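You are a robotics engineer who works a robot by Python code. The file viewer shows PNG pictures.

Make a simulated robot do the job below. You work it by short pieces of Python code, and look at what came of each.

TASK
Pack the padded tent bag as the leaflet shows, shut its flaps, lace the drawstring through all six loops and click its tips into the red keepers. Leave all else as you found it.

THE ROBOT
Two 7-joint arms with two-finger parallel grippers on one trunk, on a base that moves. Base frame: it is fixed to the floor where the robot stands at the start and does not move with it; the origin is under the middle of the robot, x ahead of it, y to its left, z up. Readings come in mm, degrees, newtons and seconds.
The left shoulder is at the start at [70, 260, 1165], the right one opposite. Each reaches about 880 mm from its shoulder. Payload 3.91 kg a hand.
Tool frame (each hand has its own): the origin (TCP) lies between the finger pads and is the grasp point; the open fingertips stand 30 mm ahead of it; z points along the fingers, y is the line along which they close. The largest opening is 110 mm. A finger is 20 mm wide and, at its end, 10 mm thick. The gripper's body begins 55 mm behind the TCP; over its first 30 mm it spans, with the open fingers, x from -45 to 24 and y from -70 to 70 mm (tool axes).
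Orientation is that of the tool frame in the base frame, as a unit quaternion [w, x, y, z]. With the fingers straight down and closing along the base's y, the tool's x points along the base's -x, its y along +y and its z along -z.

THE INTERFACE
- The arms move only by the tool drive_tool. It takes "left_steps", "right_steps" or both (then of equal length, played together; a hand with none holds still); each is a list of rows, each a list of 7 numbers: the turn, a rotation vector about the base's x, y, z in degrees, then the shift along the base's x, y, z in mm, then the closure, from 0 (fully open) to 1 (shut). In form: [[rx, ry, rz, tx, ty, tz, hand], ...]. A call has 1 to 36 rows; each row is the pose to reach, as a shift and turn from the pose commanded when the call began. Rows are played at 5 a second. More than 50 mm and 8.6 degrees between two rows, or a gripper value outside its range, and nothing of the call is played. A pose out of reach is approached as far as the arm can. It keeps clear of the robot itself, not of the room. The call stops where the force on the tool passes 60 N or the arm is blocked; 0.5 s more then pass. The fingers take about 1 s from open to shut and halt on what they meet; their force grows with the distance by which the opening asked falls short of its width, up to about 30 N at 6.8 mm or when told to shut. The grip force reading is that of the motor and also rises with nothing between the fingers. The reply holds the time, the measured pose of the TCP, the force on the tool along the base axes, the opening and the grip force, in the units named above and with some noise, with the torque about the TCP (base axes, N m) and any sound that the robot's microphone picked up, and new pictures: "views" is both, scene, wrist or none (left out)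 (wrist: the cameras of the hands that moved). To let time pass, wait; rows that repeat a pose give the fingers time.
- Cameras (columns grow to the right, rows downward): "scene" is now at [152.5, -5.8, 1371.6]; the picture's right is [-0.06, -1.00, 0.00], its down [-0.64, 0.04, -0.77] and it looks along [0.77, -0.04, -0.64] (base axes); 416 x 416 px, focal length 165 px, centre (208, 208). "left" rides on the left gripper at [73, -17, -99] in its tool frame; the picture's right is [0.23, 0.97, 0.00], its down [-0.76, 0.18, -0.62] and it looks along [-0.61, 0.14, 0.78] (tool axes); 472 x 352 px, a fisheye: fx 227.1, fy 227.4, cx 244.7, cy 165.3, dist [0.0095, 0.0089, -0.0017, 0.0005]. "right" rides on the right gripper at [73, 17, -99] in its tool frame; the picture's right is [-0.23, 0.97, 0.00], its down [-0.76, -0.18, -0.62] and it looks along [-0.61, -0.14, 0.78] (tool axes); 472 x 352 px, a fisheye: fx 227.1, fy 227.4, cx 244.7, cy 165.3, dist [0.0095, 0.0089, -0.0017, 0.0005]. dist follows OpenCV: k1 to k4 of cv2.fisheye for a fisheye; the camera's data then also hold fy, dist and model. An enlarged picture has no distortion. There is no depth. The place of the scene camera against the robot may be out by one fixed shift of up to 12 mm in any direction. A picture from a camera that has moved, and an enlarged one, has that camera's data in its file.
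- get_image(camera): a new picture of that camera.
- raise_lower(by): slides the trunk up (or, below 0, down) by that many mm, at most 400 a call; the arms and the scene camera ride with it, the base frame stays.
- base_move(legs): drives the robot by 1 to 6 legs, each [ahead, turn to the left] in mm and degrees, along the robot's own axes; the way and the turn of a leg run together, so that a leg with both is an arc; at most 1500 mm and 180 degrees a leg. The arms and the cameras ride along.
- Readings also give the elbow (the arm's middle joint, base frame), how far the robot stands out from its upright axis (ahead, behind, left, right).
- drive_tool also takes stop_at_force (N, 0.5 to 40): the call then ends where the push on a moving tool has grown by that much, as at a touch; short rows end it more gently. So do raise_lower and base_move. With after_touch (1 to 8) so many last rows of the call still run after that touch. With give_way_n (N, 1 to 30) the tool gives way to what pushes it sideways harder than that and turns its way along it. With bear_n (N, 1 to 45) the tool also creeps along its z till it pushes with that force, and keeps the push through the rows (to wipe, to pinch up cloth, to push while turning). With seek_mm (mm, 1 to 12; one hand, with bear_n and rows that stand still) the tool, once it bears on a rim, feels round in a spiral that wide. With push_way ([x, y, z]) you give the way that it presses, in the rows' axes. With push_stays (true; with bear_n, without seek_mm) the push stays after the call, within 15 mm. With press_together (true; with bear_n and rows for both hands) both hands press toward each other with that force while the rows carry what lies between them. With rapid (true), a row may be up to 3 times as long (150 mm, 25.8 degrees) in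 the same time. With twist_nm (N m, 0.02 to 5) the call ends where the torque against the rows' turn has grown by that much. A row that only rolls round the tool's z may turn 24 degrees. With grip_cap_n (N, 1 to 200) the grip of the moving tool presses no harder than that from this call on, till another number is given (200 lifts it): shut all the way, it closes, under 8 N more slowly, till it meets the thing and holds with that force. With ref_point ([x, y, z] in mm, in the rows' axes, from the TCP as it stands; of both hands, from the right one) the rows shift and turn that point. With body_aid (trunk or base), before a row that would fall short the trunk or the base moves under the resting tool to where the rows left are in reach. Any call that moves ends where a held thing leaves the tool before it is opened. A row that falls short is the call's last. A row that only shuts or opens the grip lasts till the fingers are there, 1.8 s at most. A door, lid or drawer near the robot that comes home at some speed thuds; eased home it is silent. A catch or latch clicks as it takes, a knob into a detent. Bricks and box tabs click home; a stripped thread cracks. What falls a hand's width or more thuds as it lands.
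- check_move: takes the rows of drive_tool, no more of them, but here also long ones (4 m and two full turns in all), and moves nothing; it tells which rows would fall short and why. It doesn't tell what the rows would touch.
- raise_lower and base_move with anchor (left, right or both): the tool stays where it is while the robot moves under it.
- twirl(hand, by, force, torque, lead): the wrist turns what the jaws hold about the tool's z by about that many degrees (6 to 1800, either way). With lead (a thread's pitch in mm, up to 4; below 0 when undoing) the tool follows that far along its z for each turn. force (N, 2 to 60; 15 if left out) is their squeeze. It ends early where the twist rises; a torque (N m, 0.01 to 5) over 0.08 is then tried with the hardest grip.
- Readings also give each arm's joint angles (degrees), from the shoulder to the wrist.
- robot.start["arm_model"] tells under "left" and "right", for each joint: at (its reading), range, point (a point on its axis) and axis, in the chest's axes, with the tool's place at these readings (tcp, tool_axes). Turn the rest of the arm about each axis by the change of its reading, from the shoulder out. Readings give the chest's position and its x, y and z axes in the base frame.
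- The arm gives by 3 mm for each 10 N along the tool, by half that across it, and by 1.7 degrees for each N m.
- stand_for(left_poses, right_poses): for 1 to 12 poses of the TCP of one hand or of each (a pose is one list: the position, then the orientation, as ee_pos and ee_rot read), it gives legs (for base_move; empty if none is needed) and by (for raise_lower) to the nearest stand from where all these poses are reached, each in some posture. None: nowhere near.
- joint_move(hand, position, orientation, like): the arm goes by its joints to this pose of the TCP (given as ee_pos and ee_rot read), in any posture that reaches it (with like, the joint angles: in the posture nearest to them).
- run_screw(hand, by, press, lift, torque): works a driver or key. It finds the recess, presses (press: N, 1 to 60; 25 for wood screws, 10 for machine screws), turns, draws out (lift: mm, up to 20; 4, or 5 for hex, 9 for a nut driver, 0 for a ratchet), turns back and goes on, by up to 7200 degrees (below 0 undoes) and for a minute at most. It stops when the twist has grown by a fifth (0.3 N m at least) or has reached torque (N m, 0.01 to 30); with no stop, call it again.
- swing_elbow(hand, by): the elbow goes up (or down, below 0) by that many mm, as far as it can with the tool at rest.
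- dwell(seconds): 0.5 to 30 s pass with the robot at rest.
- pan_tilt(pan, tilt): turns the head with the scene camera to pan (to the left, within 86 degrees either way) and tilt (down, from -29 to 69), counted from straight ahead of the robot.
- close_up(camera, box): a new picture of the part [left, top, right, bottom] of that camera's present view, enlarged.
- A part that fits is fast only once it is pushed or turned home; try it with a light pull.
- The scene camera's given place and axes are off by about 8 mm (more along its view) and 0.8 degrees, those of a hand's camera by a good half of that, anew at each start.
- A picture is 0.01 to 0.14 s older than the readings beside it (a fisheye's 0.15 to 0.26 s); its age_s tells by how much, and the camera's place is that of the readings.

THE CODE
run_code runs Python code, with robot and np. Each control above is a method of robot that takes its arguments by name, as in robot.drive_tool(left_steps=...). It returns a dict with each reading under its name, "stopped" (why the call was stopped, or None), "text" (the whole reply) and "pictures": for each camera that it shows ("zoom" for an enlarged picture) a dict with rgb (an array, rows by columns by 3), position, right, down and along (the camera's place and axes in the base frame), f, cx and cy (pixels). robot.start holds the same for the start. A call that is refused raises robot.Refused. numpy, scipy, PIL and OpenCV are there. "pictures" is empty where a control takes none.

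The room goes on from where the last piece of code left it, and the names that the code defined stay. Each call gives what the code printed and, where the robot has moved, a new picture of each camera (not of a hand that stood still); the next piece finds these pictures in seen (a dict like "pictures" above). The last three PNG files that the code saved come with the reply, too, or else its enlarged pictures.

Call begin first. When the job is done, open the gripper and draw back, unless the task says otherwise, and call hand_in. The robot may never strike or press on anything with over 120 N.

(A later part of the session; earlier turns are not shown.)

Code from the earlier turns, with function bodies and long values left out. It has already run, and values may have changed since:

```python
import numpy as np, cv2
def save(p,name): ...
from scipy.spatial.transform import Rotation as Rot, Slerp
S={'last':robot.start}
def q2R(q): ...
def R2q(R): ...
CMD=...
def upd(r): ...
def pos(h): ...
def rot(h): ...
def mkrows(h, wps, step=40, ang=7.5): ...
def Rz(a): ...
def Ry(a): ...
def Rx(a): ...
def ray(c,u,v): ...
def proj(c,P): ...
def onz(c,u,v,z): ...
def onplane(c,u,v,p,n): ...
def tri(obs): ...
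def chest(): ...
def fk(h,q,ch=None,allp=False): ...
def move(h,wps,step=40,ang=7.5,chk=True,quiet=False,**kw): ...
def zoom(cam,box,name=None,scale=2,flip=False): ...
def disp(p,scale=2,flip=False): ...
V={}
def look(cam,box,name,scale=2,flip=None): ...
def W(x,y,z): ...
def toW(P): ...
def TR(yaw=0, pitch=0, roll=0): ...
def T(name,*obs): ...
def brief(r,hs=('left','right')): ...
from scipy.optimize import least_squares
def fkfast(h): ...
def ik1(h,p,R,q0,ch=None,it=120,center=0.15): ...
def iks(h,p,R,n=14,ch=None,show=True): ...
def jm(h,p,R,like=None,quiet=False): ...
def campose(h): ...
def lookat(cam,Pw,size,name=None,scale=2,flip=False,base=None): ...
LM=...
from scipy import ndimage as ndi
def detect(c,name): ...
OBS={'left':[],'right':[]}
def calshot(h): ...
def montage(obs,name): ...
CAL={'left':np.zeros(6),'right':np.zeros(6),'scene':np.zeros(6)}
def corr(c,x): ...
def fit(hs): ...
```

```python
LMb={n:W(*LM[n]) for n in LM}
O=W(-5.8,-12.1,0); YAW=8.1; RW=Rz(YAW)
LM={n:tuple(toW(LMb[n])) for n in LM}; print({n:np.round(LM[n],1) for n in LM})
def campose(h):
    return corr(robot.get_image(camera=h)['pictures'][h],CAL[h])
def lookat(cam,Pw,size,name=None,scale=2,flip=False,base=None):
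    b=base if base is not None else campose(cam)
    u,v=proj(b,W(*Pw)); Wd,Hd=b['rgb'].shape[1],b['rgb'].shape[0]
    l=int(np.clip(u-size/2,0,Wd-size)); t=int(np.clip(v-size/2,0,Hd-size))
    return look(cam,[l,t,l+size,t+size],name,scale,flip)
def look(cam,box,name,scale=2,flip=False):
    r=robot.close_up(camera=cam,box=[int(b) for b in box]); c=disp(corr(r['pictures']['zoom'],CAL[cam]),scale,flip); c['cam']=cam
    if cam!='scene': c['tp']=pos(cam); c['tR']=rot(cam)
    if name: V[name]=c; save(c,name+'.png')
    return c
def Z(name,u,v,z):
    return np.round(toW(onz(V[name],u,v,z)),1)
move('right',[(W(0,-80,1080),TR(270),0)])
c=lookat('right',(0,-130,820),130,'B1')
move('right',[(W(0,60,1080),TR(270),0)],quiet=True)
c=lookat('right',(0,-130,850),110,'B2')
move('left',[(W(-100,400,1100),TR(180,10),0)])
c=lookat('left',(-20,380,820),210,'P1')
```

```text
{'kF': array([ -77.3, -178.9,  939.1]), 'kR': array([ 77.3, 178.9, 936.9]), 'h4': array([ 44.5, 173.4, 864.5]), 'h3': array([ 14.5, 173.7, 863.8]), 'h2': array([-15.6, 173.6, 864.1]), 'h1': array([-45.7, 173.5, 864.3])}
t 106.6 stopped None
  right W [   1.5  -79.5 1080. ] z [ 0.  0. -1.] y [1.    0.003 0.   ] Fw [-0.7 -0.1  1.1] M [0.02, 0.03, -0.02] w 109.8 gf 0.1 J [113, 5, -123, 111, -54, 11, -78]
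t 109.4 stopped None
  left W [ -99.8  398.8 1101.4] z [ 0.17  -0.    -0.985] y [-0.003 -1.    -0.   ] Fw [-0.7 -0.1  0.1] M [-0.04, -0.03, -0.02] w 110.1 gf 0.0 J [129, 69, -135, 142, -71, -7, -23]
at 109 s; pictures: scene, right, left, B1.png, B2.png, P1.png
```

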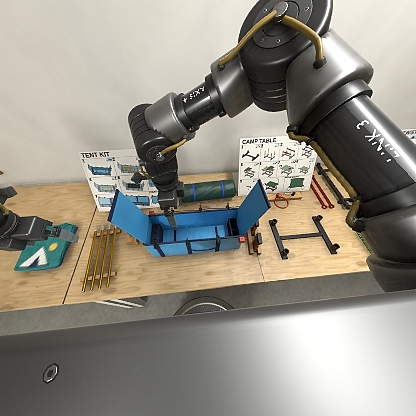

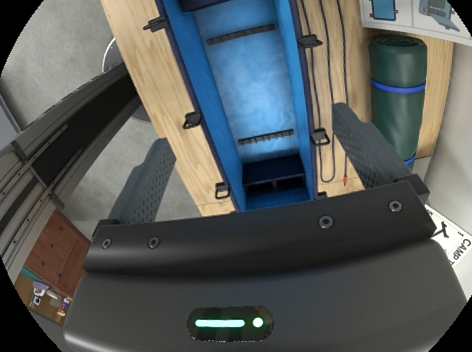

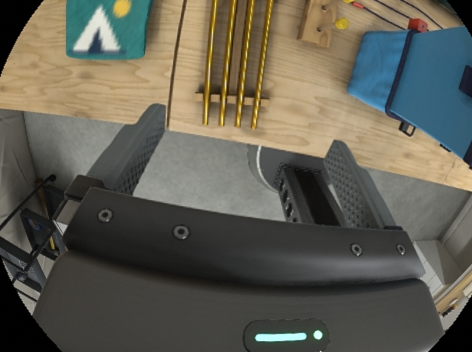

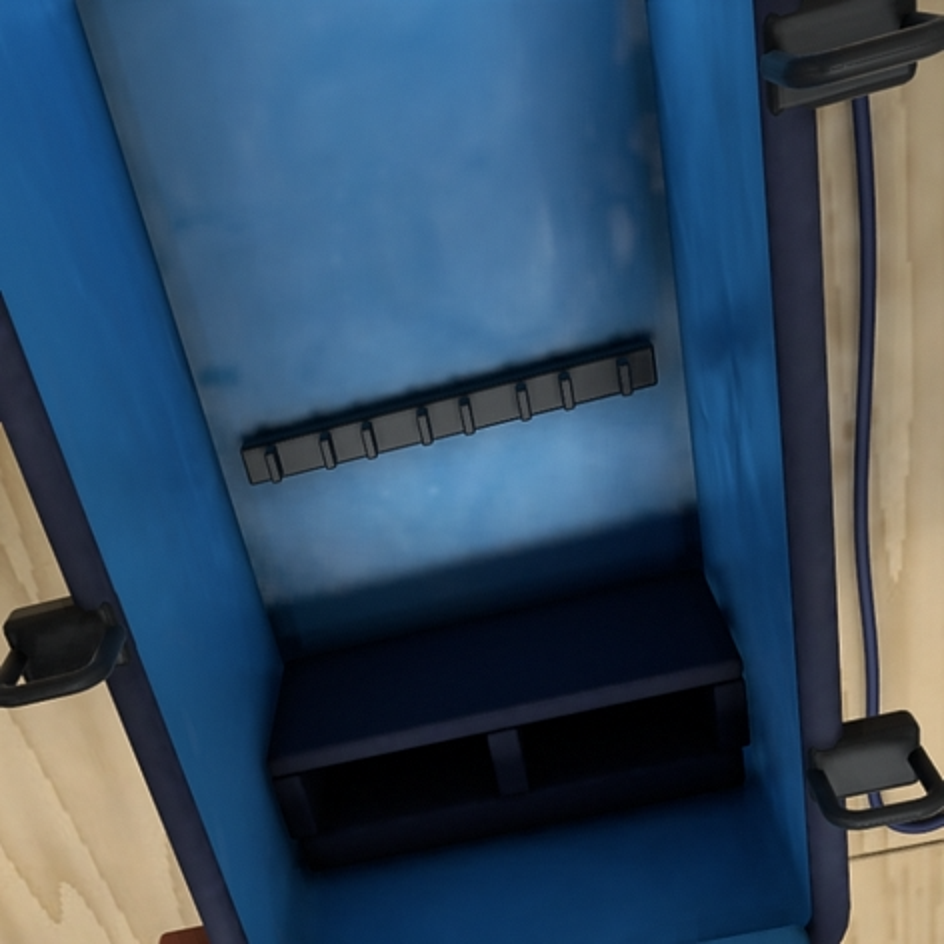

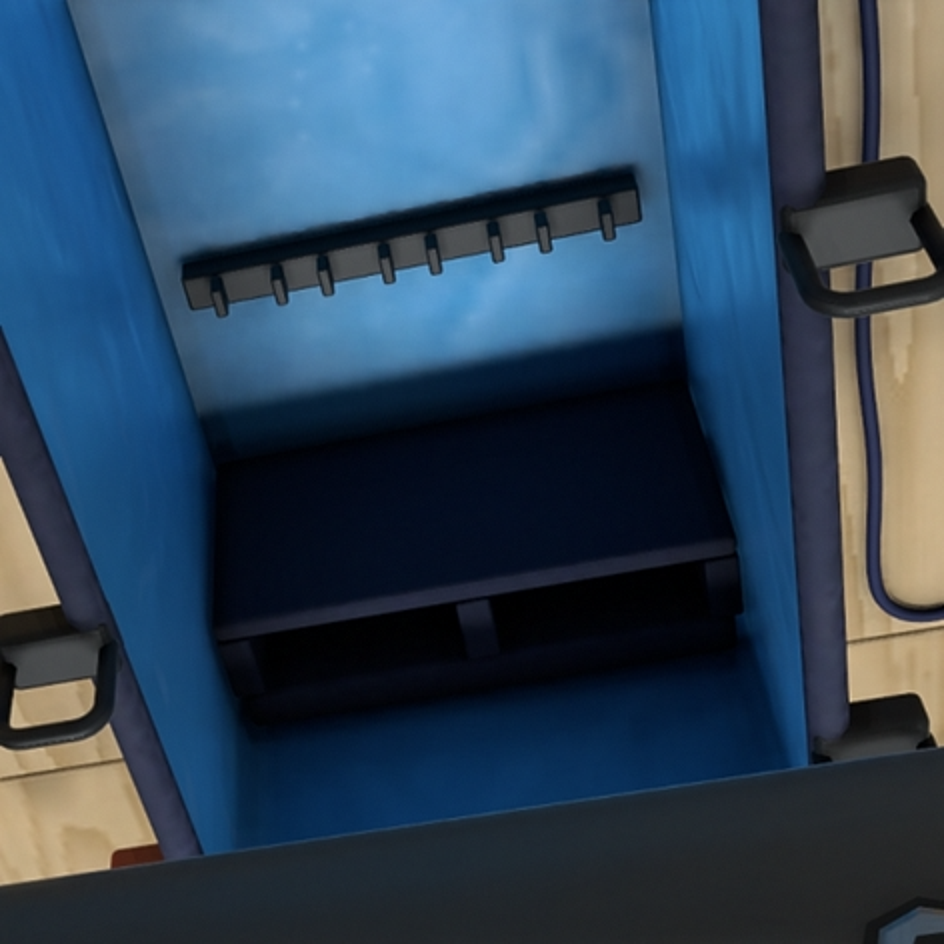

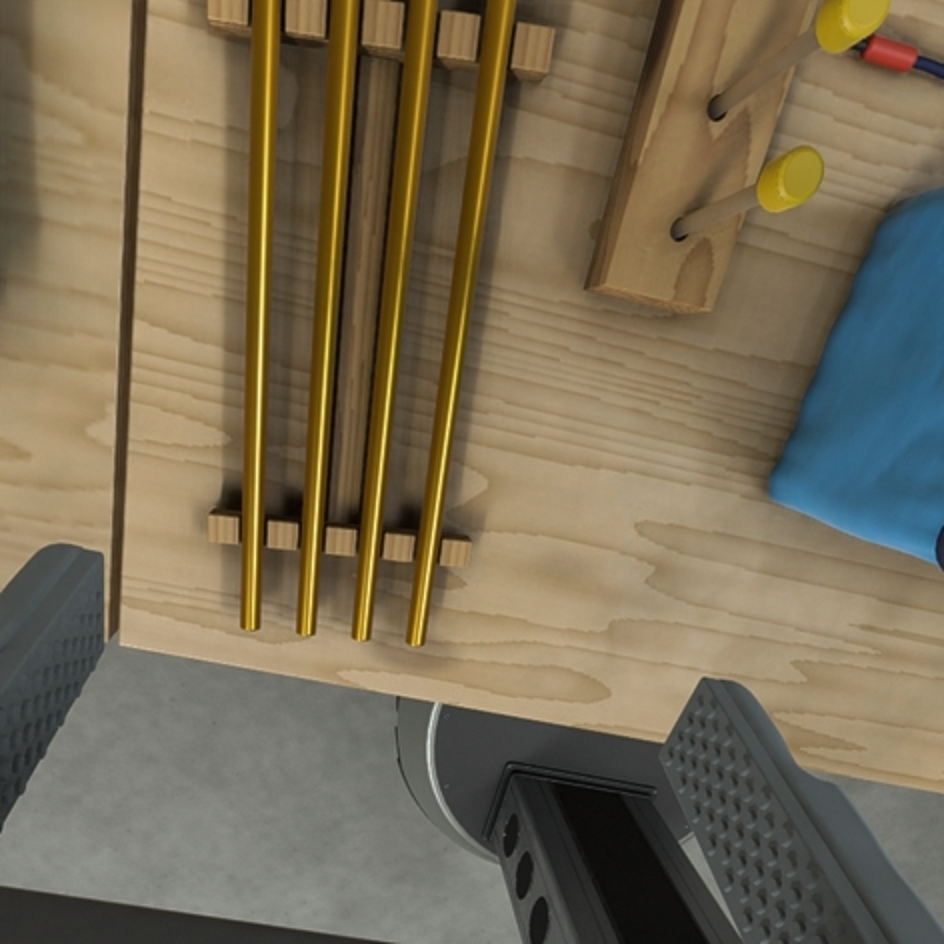

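```python
T('rail corner front',('B1',250,485),('B2',190,309))
T('rail corner rear',('B1',656,383),('B2',641,220))
for a,b in zip([(277,481),(330,466),(372,456),(427,443),(469,432),(526,419),(570,407),(628,393)],[(224,315),(283,303),(328,294),(390,282),(436,273),(499,261),(546,251),(610,239)]): T('fin',('B1',*a),('B2',*b))
T('pocket corner front',('B1',270,775),('B2',216,641))
T('pocket corner rear',('B1',742,660),('B2',735,540))
T('divider near',('B1',503,732),('B2',473,602))
T('divider far',('B1',514,794),('B2',484,656))
T('R2 top',('B1',860,68),('B2',875,305))
T('F3 top',('B1',45,695),('B2',45,738))
move('right',[(W(0,0,1220),TR(225),0),(W(-40,-330,1220),TR(180),0)],quiet=True)
move('left',[(W(30,380,1050),TR(180,5),0)])
c=lookat('left',(-20,380,820),210,'P2')
```

```text
rail corner front W [ -58.2 -111.4  788.1] [2.0, 2.0]
rail corner rear W [  55.1 -110.8  790.6] [2.1, 2.1]
fin W [ -49.1 -109.9  796.3] [1.9, 1.9]
fin W [ -33.8 -109.2  797.4] [1.9, 1.9]
fin W [ -22.4 -109.4  797.2] [2.1, 2.1]
fin W [  -7.1 -109.7  797.1] [2.0, 2.0]
fin W [   4.4 -109.4  797.7] [2.1, 2.1]
fin W [  19.8 -109.8  797.5] [2.1, 2.1]
fin W [  31.4 -109.4  797.8] [2.2, 2.2]
fin W [  46.7 -109.5  798.3] [2.2, 2.2]
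pocket corner front W [ -65.5 -170.4  847.2] [2.0, 2.0]
pocket corner rear W [  61.8 -166.1  849.1] [2.2, 2.2]
divider near W [  -1.4 -172.5  847.3] [2.1, 2.1]
divider far W [  -1.9 -191.8  846.7] [1.9, 1.9]
R2 top W [ 71.5 -35.7 946.4] [1.8, 1.8]
F3 top W [-78.4 -98.  943.6] [1.9, 1.9]
t 115.0 stopped None
  left W [  29.7  376.8 1051.6] z [ 0.093  0.006 -0.996] y [ 0.001 -1.    -0.005] Fw [ 0.2 -0.  -0.3] M [0.03, -0.03, -0.01] w 110.1 gf 0.1 J [108, 52, -125, 111, -64, -2, -34]
at 115 s; pictures: scene, right, left, P2.png
```

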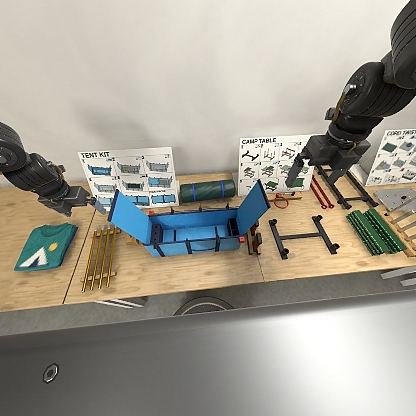

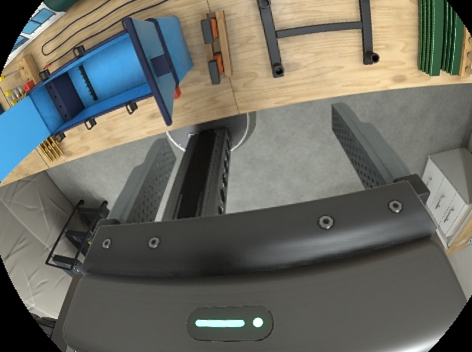

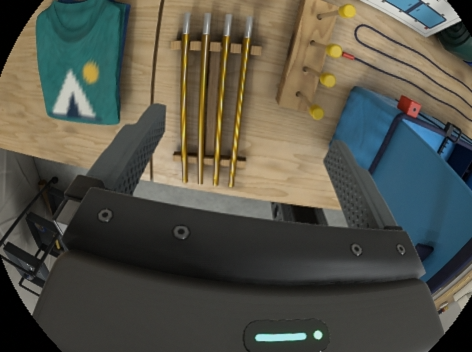

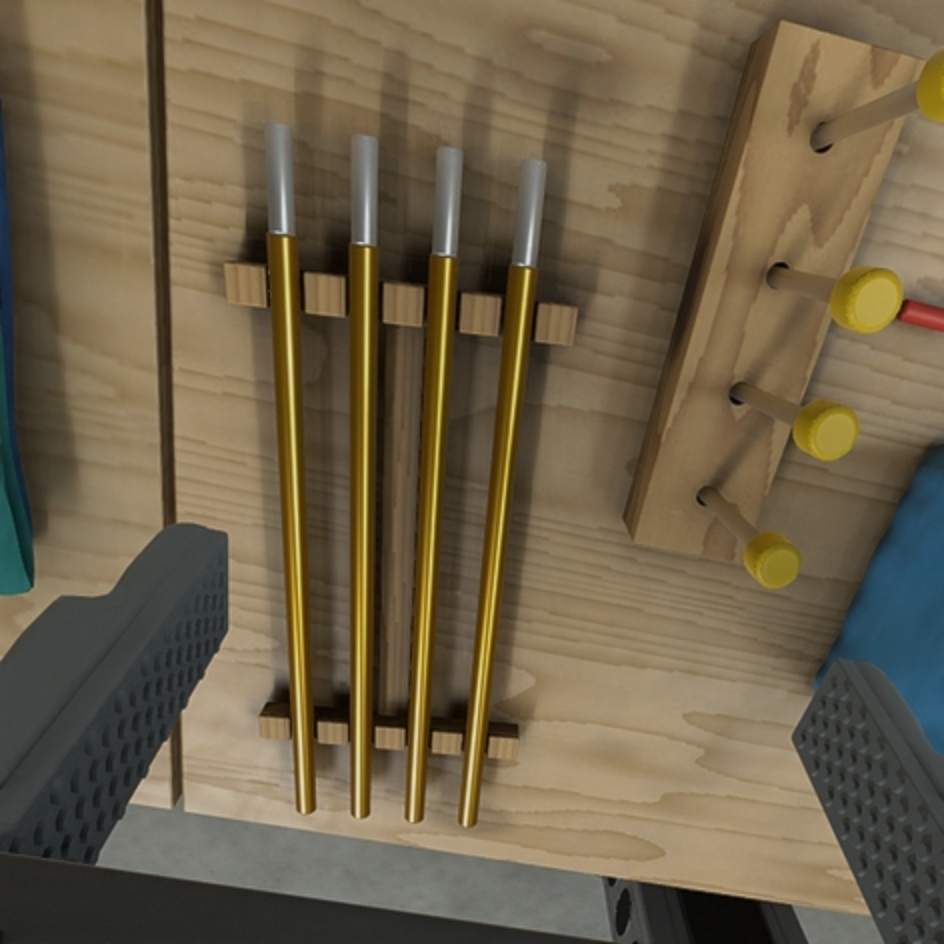

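```python
Ps=[];Rs=[]
for i in range(10):
    r=robot.dwell(seconds=0.5); Ps.append(toW(r['left_ee_pos'])); Rs.append((q2R(r['left_ee_rot'])*rot('left').inv()).as_rotvec(degrees=True))
print(np.round(np.mean(Ps,0),2),np.round(np.std(Ps,0),2),np.round(np.mean(Rs,0),2),np.round(np.std(Rs,0),2))
Ps=[];Rs=[]
for i in range(5):
    c=robot.get_image(camera='left')['pictures']['left']; Ps.append(c['position']); Rs.append(c['along'])
print(np.array(Ps),np.array(Rs))
for a,b in zip([(250,628),(306,633),(361,638),(416,644)],[(306,811),(360,815),(414,820),(467,824)]): T('pole near end',('P1',*a),('P2',*b))
T('peg1 top',('P1',797,172),('P2',775,563))
T('peg1 hole',('P1',681,230),('P2',708,495))
T('peg2 hole',('P1',719,108),('P2',740,393))
T('stand corner',('P1',607,293),('P2',638,541))
T('rack block near mid',('P1',340,541),('P2',390,738))
T('rack block far right',('P1',533,47),('P2',557,325))
T('seam',('P1',120,645),('P2',184,808))
```

```text
[  31.21  377.45 1052.09] [0.34 0.28 0.27] [ 0.01  0.   -0.11] [0. 0. 0.]
[[ 705.6  240.9 1158.8]
 [ 705.6  240.9 1158.8]
 [ 705.6  240.9 1158.8]
 [ 705.6  240.9 1158.8]
 [ 705.6  240.9 1158.8]] [[-0.5067 -0.2101 -0.8362]
 [-0.5067 -0.2101 -0.8362]
 [-0.5067 -0.2101 -0.8362]
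 [-0.5067 -0.2101 -0.8362]
 [-0.5067 -0.2101 -0.8362]]
pole near end W [-190.   449.2  806.7] [1.5, 1.5]
pole near end W [-187.   419.1  806.7] [1.7, 1.7]
pole near end W [-183.7  388.9  807.7] [1.6, 1.6]
pole near end W [-181.6  358.6  806.5] [1.9, 1.9]
peg1 top W [ 27.9 292.  916.1] [1.8, 1.8]
peg1 hole W [ 24.3 290.6 819.6] [1.9, 1.9]
peg2 hole W [ 64.9 291.8 821. ] [2.2, 2.2]
stand corner W [ -3.  312.1 812.3] [2.1, 2.1]
rack block near mid W [-135.7  409.2  801.9] [1.5, 1.5]
rack block far right W [ 71.9 367.7 804. ] [1.8, 1.8]
seam W [-224.1  524.7  779.6] [2.1, 2.1]
at 120 s; pictures: scene
```

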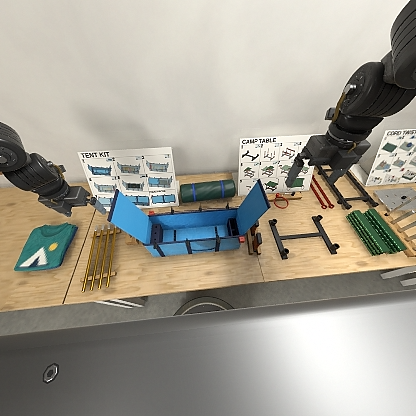

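```python
def settle(t=0.6):
    return upd(robot.dwell(seconds=t))
settle(); c=lookat('left',(-20,380,820),210,'P2')
move('left',[(W(-30,470,1000),TR(150,5),0)],quiet=True); settle(); c=lookat('left',(-20,380,820),230,'P3')
move('left',[(W(-30,420,1020),TR(250,0),0)],quiet=True); settle(); c=lookat('left',(-20,370,820),280,'P4')
```

```text
at 127 s; pictures: scene, left, P2.png, P3.png, P4.png
```

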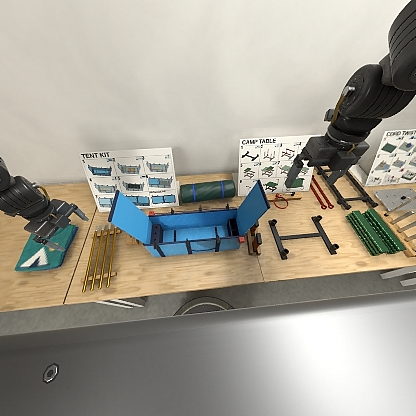

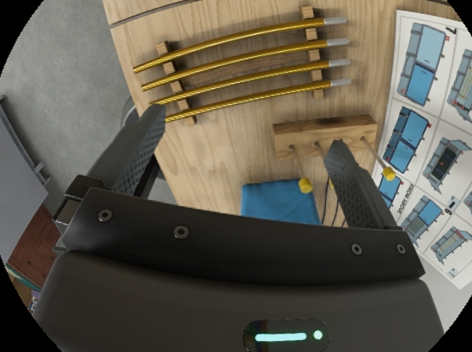

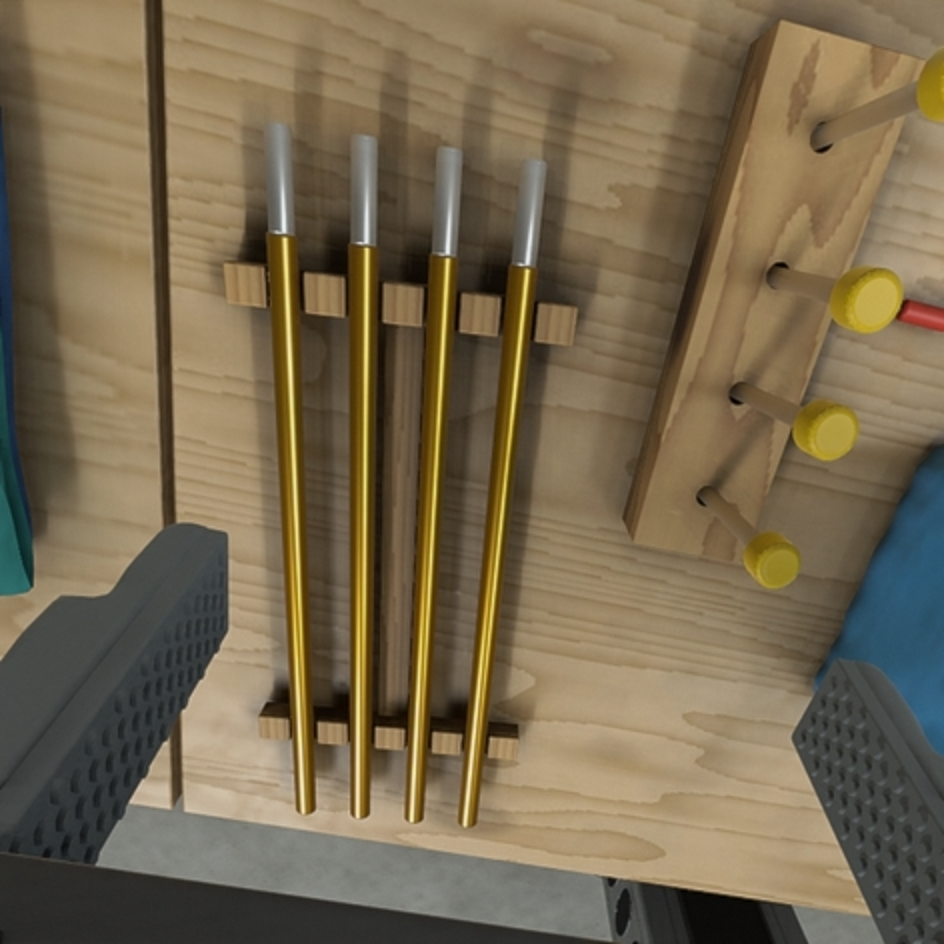

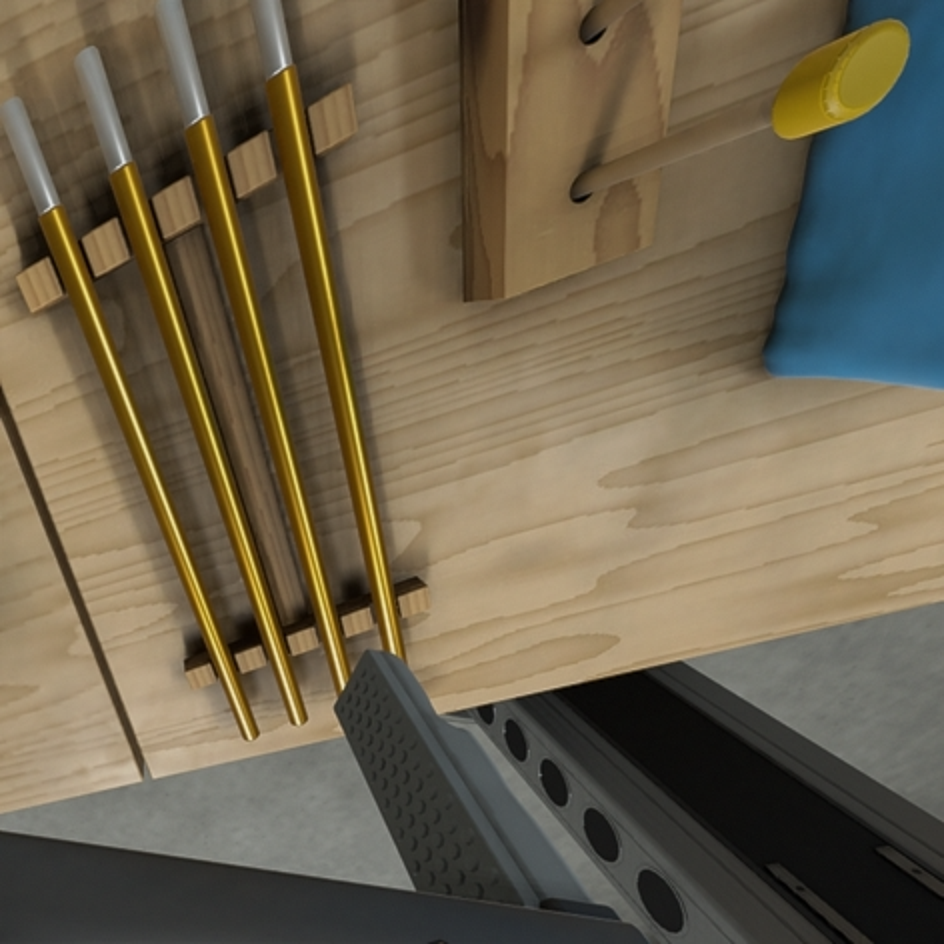

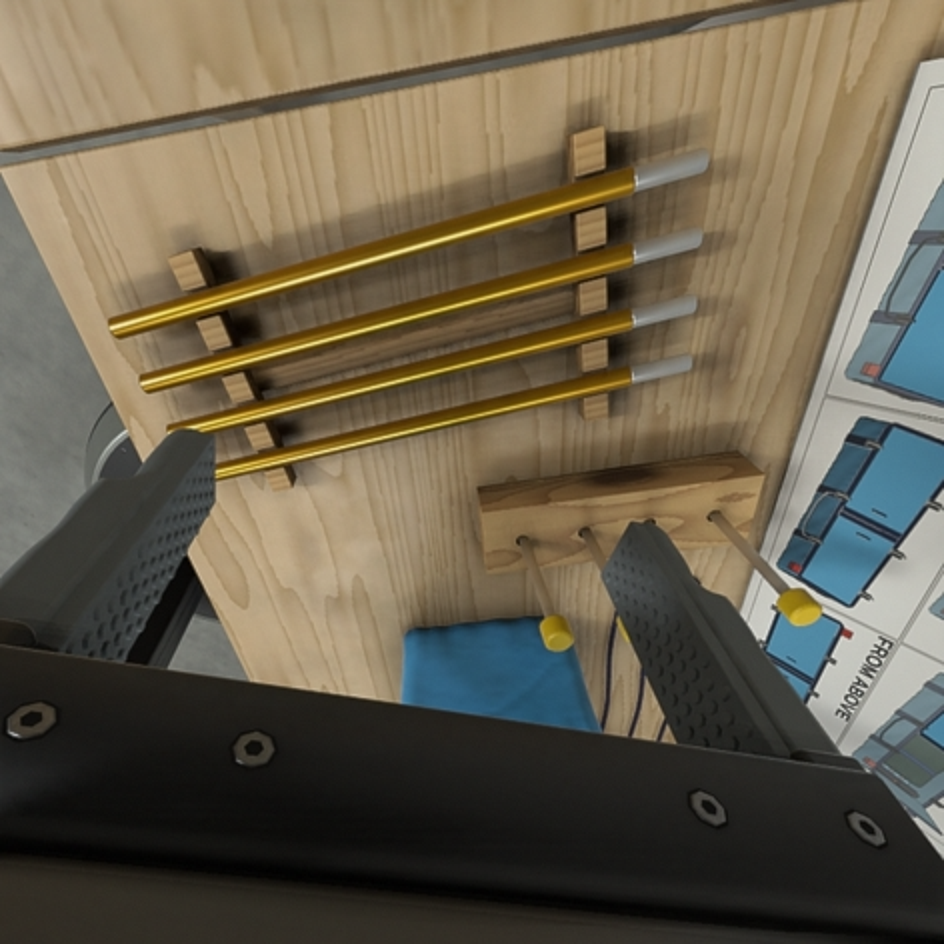

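```python
PN=[T('near0',('P2',306,811),('P3',251,737),('P4',113,327)),T('near1',('P2',360,815),('P3',298,722),('P4',143,383))]
PF=[T('joint0',('P2',283,233),('P3',50,211),('P4',635,179)),T('joint1',('P2',364,243),('P3',123,166),('P4',634,253)),T('joint2',('P2',444,255),('P3',200,119),('P4',633,319)),T('joint3',('P2',524,265),('P3',282,70),('P4',632,376))]
T('end0',('P2',277,126),('P3',11,101),('P4',707,158))
T('end1',('P2',365,138),('P3',88,49),('P4',700,238))
T('peg1 top',('P2',775,563),('P3',866,70),('P4',558,637))
T('peg1 hole',('P2',708,495),('P3',582,188),('P4',523,542))
T('peg2 hole',('P2',740,393),('P3',594,27),('P4',586,534))
T('peg4 hole',('P2',822,138),('P4',715,517))
T('seam',('P2',184,808),('P3',153,777),('P4',0,166))
T('block near left',('P2',275,728),('P3',202,677),('P4',186,271))
T('block far left',('P2',246,286),('P3',37,289),('P4',590,153))
for n in ('P2','P3','P4'): print(np.round(toW(V[n]['position']),1),np.round(toW(V[n]['tp']),1))
```

```text
near0 W [-188.1  450.5  809.1] [0.4, 0.5, 0.2]
near1 W [-185.3  420.9  809. ] [0.4, 0.1, 0.4]
joint0 W [ 80.1 475.8 810.4] [1.0, 1.0, 0.4]
joint1 W [ 83.2 445.9 810.6] [1.3, 1.2, 0.2]
joint2 W [ 85.7 416.1 812.5] [1.4, 1.0, 0.4]
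joint3 W [ 88.7 386.2 811.9] [1.4, 0.8, 0.5]
end0 W [111.1 478.6 811.8] [1.2, 1.2, 0.2]
end1 W [113.9 448.2 812.4] [1.5, 1.0, 0.7]
peg1 top W [ 27.8 293.9 918. ] [1.3, 1.2, 0.8]
peg1 hole W [ 24.7 294.  826.1] [1.4, 0.8, 1.4]
peg2 hole W [ 64.5 295.5 827.8] [1.5, 0.9, 1.2]
peg4 hole W [144.5 297.  828.6] [1.4, 1.4]
seam W [-219.   523.6  786.9] [1.8, 1.5, 0.8]
block near left W [-139.7  469.8  805.9] [1.4, 0.9, 0.8]
block far left W [ 59.7 489.1 809.3] [1.4, 1.3, 1.3]
[  92.4  396.5 1155.6] [  31.3  377.6 1052.2]
[  29.6  451.  1101.1] [-33.9 469.2 998.1]
[ -21.4  493.9 1117. ] [ -27.2  421.8 1017.9]
at 127 s; pictures: none, as the robot has not moved
```

```python
move('left',[(W(-30,420,1230),TR(180),0.9),(W(-40,150,1250),TR(180),0.9)],quiet=True); settle(1.0)
r=upd(robot.pan_tilt(pan=15,tilt=35)); settle(); brief(S['last'])
c=lookat('scene',toW(pos('left'))+[0,0,70],150,'G1')
move('left',[(None,TR(90),0.9)],quiet=True); settle()
c=lookat('scene',toW(pos('left'))+[0,0,70],150,'G2')
move('left',[(None,TR(10),0.9)],quiet=True); settle()
c=lookat('scene',toW(pos('left'))+[0,0,70],150,'G3')
```

```text
t 134.6 stopped None
  left W [ -41.2  148.4 1253.8] z [-0.    -0.002 -1.   ] y [ 0.003 -1.     0.002] Fw [ 0.3 -0.5  0.4] M [0.02, -0.04, -0.03] w 11.4 gf 0.0 J [134, 23, -113, 125, -64, 30, 10]
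  right W [ -40.5 -331.3 1219.4] z [ 0.004 -0.002 -1.   ] y [ 0.005 -1.     0.002] Fw [-0.2 -0.2  0.5] M [-0.01, 0.01, -0.04] w 109.8 gf 0.1 J [135, 47, -122, 129, -73, 24, -13]
at 142 s; pictures: scene, left, G1.png, G2.png, G3.png
```

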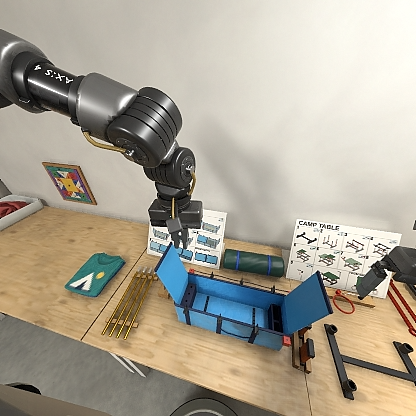

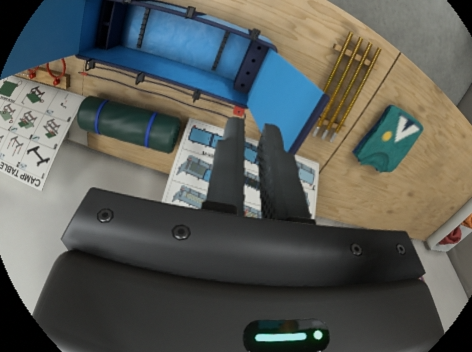

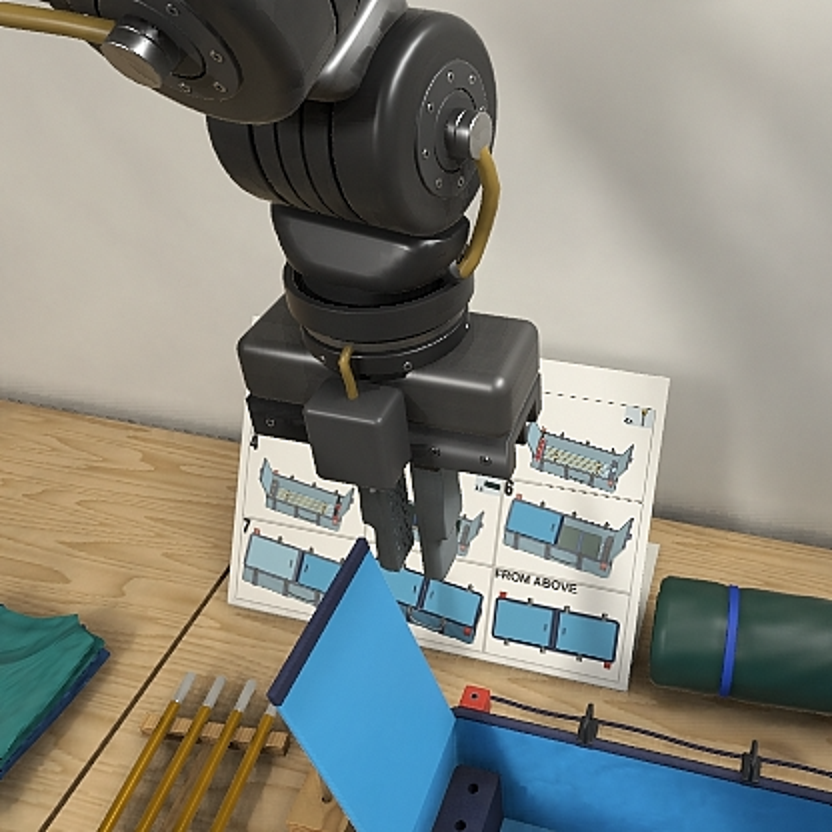

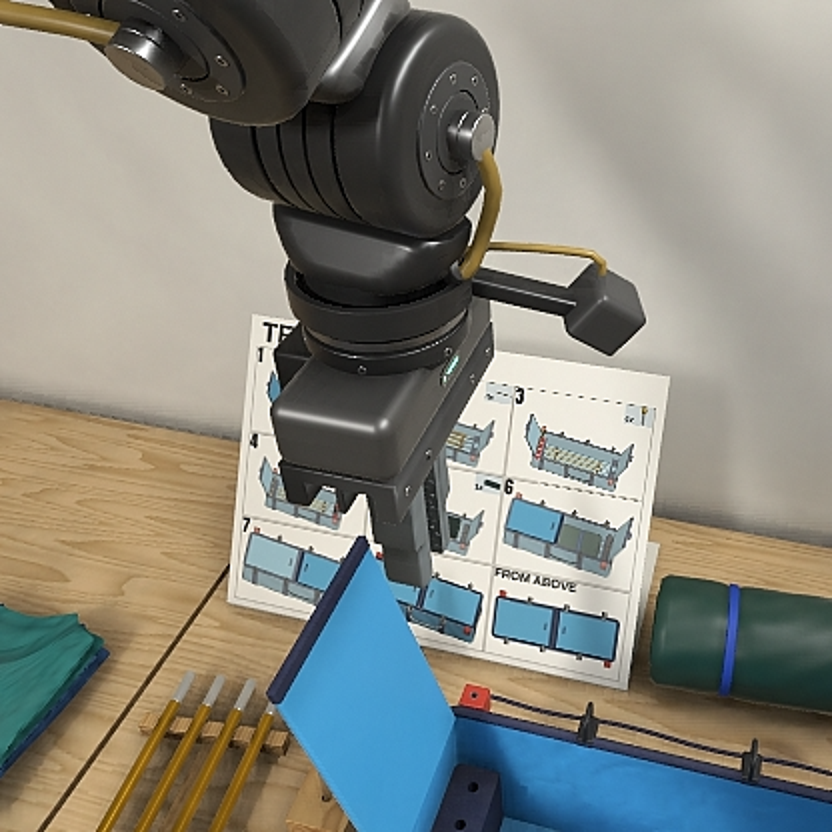

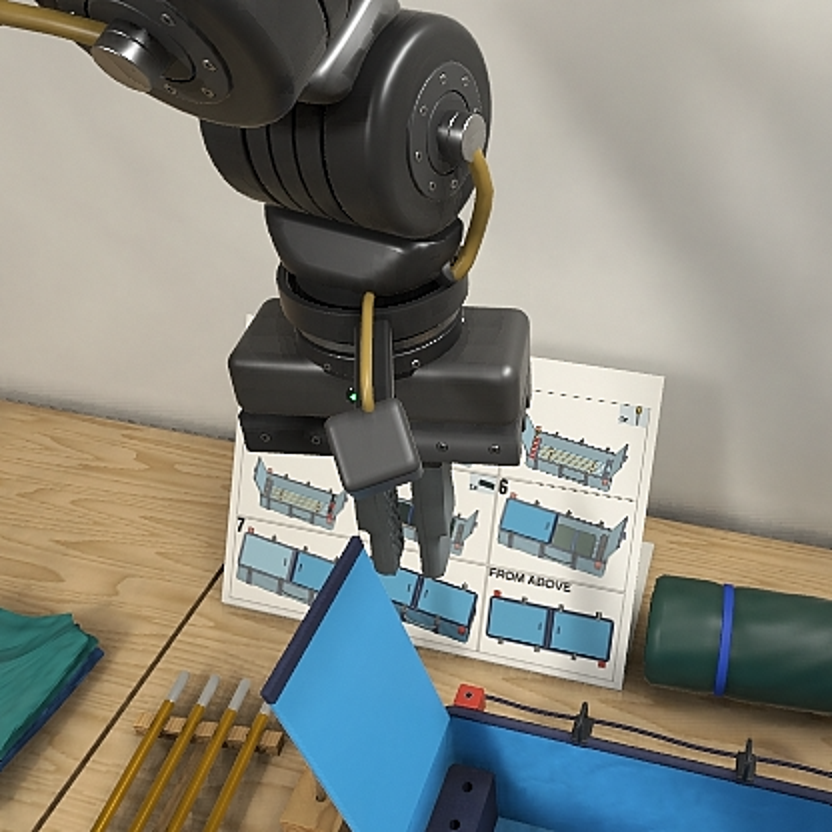

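```python
r=upd(robot.pan_tilt(pan=0,tilt=55))
move('left',[(W(0,60,1230),TR(90),0.0),(W(0,40,1020),TR(90),0)],quiet=True); settle()
c=lookat('left',(0,100,850),200,'D1')
move('left',[(W(0,-40,1000),TR(90),0)],quiet=True); settle()
c=lookat('left',(0,50,850),220,'D2')
move('left',[(W(-60,20,1020),TR(150,10),0)],quiet=True); settle()
c=lookat('left',(0,100,850),200,'D3')
```

```text
at 152 s; pictures: scene, left, D1.png, D2.png, D3.png
```

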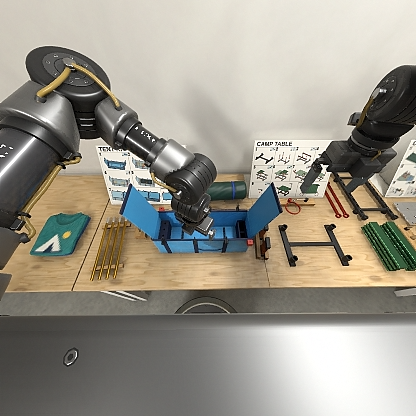

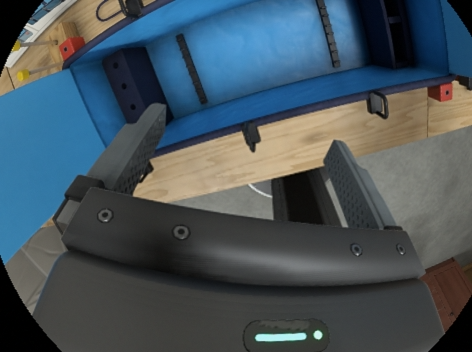

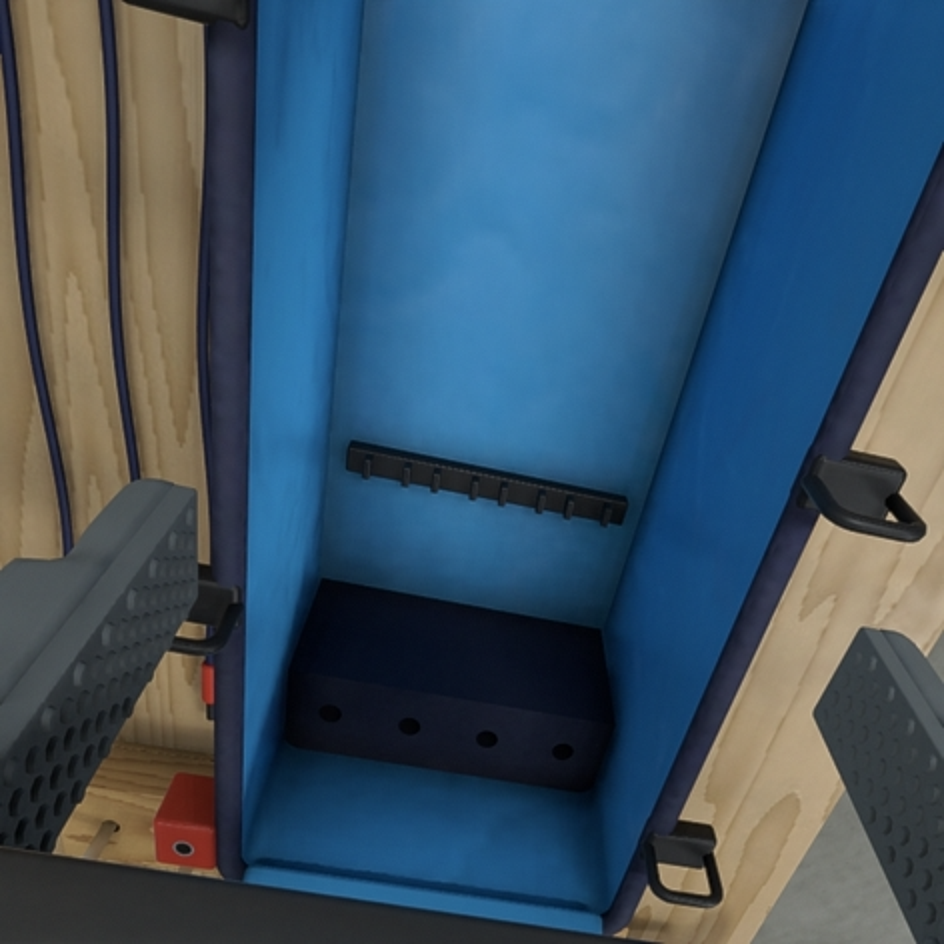

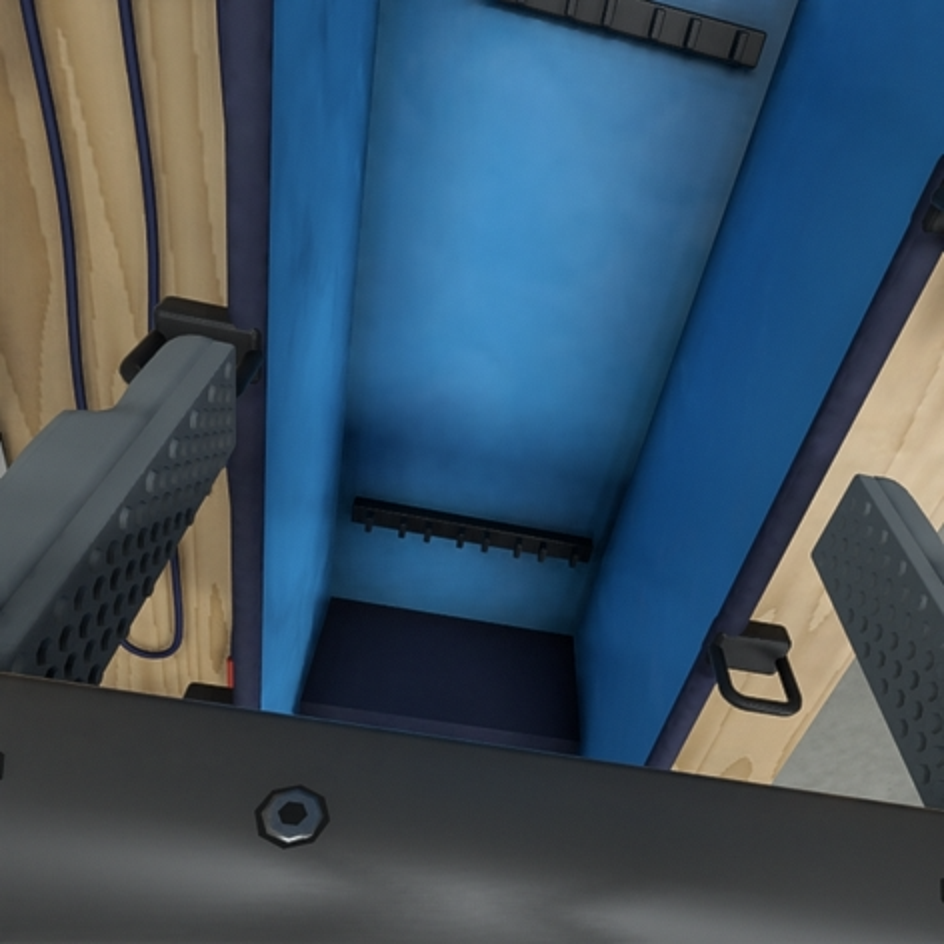

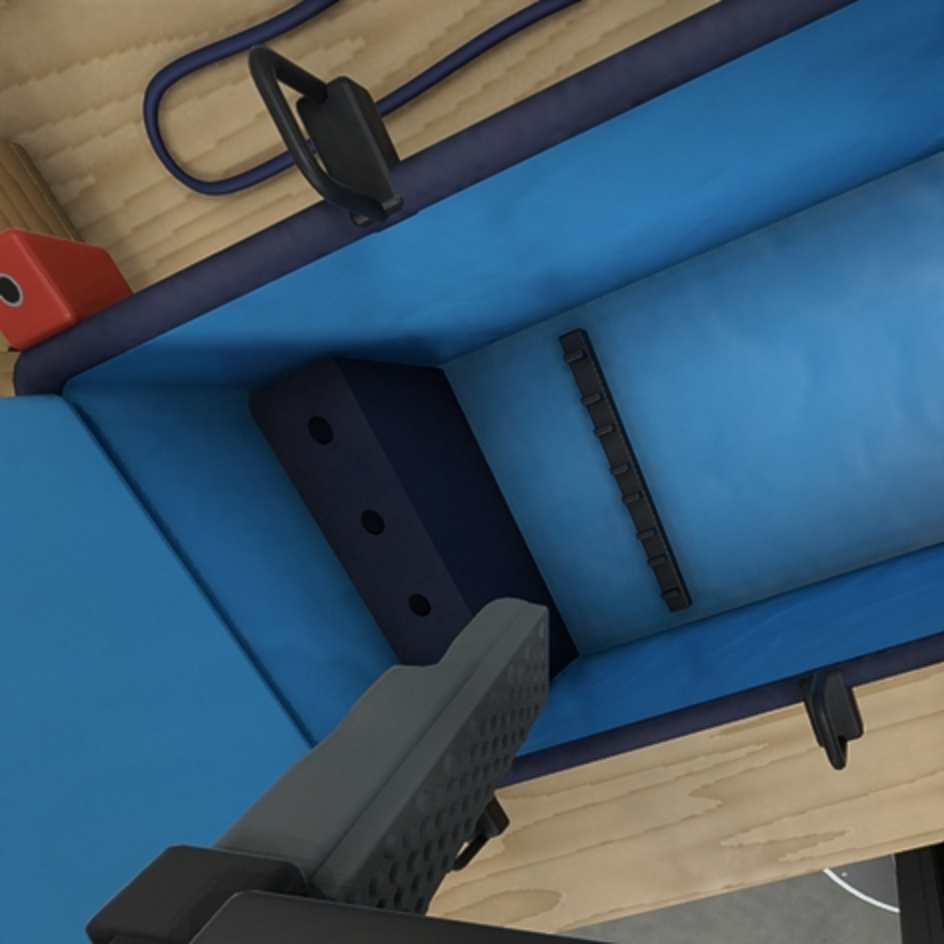

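```python
T('h4',('D1',330,712),('D3',320,430))
T('h2',('D1',487,739),('D3',420,604))
T('block floor rear',('D1',322,579),('D2',332,598),('D3',442,369))
T('block floor front',('D1',602,629),('D2',574,636),('D3',579,657))
T('rail rear corner (left edge)',('D1',345,470),('D2',351,520),('D3',559,336))
T('rail front corner',('D1',622,526),('D2',587,562),('D3',672,611))
T('fin rear',('D1',366,479),('D2',368,532),('D3',565,359))
T('fin front',('D1',605,527),('D2',573,567),('D3',663,598))
T('F2 top outer corner',('D1',922,538),('D2',797,711),('D3',839,767))
T('F2 mount inner right',('D1',820,457),('D2',718,634),('D3',836,671))
T('rim corner rear left',('D1',244,878),('D3',62,392))
T('keeper R',('D1',183,848),('D3',8,290))
for z in (915,920,925):
    print(z,'rear inner',Z('D1',254,100,z),Z('D1',247,500,z),Z('D2',269,100,z),Z('D3',600,125,z),'front inner',Z('D1',880,283,z),Z('D1',720,670,z),Z('D2',850,345,z),Z('D3',700,707,z))
    print(z,'rear outer',Z('D1',206,100,z),Z('D2',222,100,z),Z('D3',600,63,z),'front outer',Z('D1',900,340,z),Z('D2',880,375,z),Z('D3',700,732,z))
```

```text
h4 W [ 44.3 170.9 868.5] [0.3, 0.3]
h2 W [-15.  168.  872.5] [0.1, 0.1]
block floor rear W [ 61.  155.7 797.8] [0.9, 0.4, 0.5]
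block floor front W [-62.9 157.6 794.3] [0.6, 1.0, 0.4]
rail rear corner (left edge) W [ 55.  103.2 803.5] [1.2, 0.5, 0.7]
rail front corner W [-54.5 102.6 804.8] [1.7, 1.3, 1.0]
fin rear W [ 46.1 101.6 812.3] [1.1, 0.6, 0.6]
fin front W [-47.1 102.  811. ] [1.2, 0.9, 0.8]
F2 top outer corner W [-82.1  28.6 955.9] [1.2, 1.3, 1.5]
F2 mount inner right W [-62.8  23.6 935.7] [0.6, 1.5, 1.2]
rim corner rear left W [ 54.3 170.6 951. ] [1.3, 1.3]
keeper R W [ 77.  177.2 938.5] [0.3, 0.3]
915 rear inner [ 65.2 -13.1 915. ] [ 65.1  70.3 915. ] [ 66.5 -75.7 915. ] [ 66.9  39.5 915. ] front inner [-68.7  -8.5 915. ] [-70.8  94.8 915. ] [-69.1 -53.8 915. ] [-68.8  70.3 915. ]
915 rear outer [ 74.4 -11.1 915. ] [ 75.6 -73.7 915. ] [ 76.1  35.1 915. ] front outer [-78.5   1.3 915. ] [-79.7 -48.3 915. ] [-76.8  73.5 915. ]
920 rear inner [ 64.1 -13.4 920. ] [ 63.9  67.8 920. ] [ 65.3 -76.6 920. ] [ 65.1  38.6 920. ] front inner [-66.6  -9.  920. ] [-68.6  91.7 920. ] [-66.6 -55.3 920. ] [-67.4  68.6 920. ]
920 rear outer [ 73.  -11.6 920. ] [ 74.1 -74.7 920. ] [ 74.1  34.2 920. ] front outer [-76.2   0.5 920. ] [-76.9 -50.  920. ] [-75.1  71.8 920. ]
925 rear inner [ 62.9 -13.8 925. ] [ 62.7  65.4 925. ] [ 64.  -77.5 925. ] [ 63.4  37.7 925. ] front inner [-64.4  -9.5 925. ] [-66.5  88.7 925. ] [-64.1 -56.8 925. ] [-65.9  67.  925. ]
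925 rear outer [ 71.6 -12.  925. ] [ 72.6 -75.6 925. ] [ 72.2  33.4 925. ] front outer [-73.8  -0.2 925. ] [-74.1 -51.7 925. ] [-73.5  70.1 925. ]
at 152 s; pictures: none, as the robot has not moved
```

```python
def G(w): return float(np.clip(1-w/110.,0,1))
def meas(h,n=2):
    Ps=[]
    for i in range(n):
        r=settle(0.5); Ps.append(pos(h))
    S['last'][h+'_ee_pos']=list(np.mean(Ps,0)); return toW(pos(h))
def fine(h,p,R,tol=0.7,it=2):
    for i in range(it):
        e=np.array(p)-meas(h); a=np.degrees((R*rot(h).inv()).magnitude())
        if np.linalg.norm(e)<tol and a<0.35: return
        move(h,[(W(*p),R,None)],chk=False,quiet=True)
    meas(h)
def grip(h,g,n=1,**kw):
    r=upd(robot.drive_tool(**{h+'_steps':[[0,0,0,0,0,0,float(g)]]*n},**kw)); CMD[h]['g']=g; brief(r,(h,)); return r
move('left',[(W(-30,30,1200),TR(150),1),(W(-90,370,1200),TR(180),1),(W(-110,300,950),TR(180),1),(W(-110,300,835),TR(180),1)])
r=move('left',[(W(-110,300,805),TR(180),1)],step=2,stop_at_force=3)
print(meas('left'),S['last']['left_ft_force'])
move('left',[(W(-110,300,900),TR(180),1)],quiet=True)
PYAW=5.4
POLE=[np.array([-38.5+2.83*k,464.5-29.87*k,810]) for k in range(4)]
move('left',[(W(POLE[0][0],POLE[0][1],880),TR(180+PYAW),G(22))]); fine('left',(POLE[0][0],POLE[0][1],860),TR(180+PYAW)); brief(S['last'],('left',))
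c=lookat('left',POLE[0],170,'a')
```

```text
t 157.7 stopped None
  left W [-111.4  299.7  834.3] z [ 0.     0.002 -1.   ] y [ 0.003 -1.    -0.002] Fw [0.1 0.2 0.1] M [-0.01, -0.02, -0.03] w 0.0 gf 22.8 J [72, 44, -124, 114, -50, -30, -28]
t 160.2 stopped stopped in row 10 (left hand): the force on the tool changed by as much as was asked; the commanded pose now lies on the row's line, as far along as the tool got
  left W [-109.9  301.8  821. ] z [ 0.  0. -1.] y [ 0.003 -1.     0.   ] Fw [0.3 0.5 0. ] M [0.02, 0.01, 0.01] w 0.0 gf 23.2 J [70, 44, -124, 111, -48, -29, -30]
[-109.95834024  301.82773564  821.        ] [-0.2, -0.2, 1.1]
t 164.2 stopped None
  left W [-40.8 465.6 881. ] z [ 0.002 -0.006 -1.   ] y [ 0.097 -0.995  0.006] Fw [-0.1 -0.4 -0.5] M [0.0, 0.0, 0.0] w 22.1 gf 0.0 J [82, 61, -122, 97, -51, -8, -51]
t 168.6 stopped None
  left W [-37.9 464.7 859.9] z [ 0.     0.006 -1.   ] y [ 0.095 -0.995 -0.006] Fw [-1.5  1.2  0. ] M [0.02, 0.01, -0.06] w 22.1 gf 0.2 J [78, 59, -122, 94, -48, -9, -51]
at 169 s; pictures: scene, left, a.png
```

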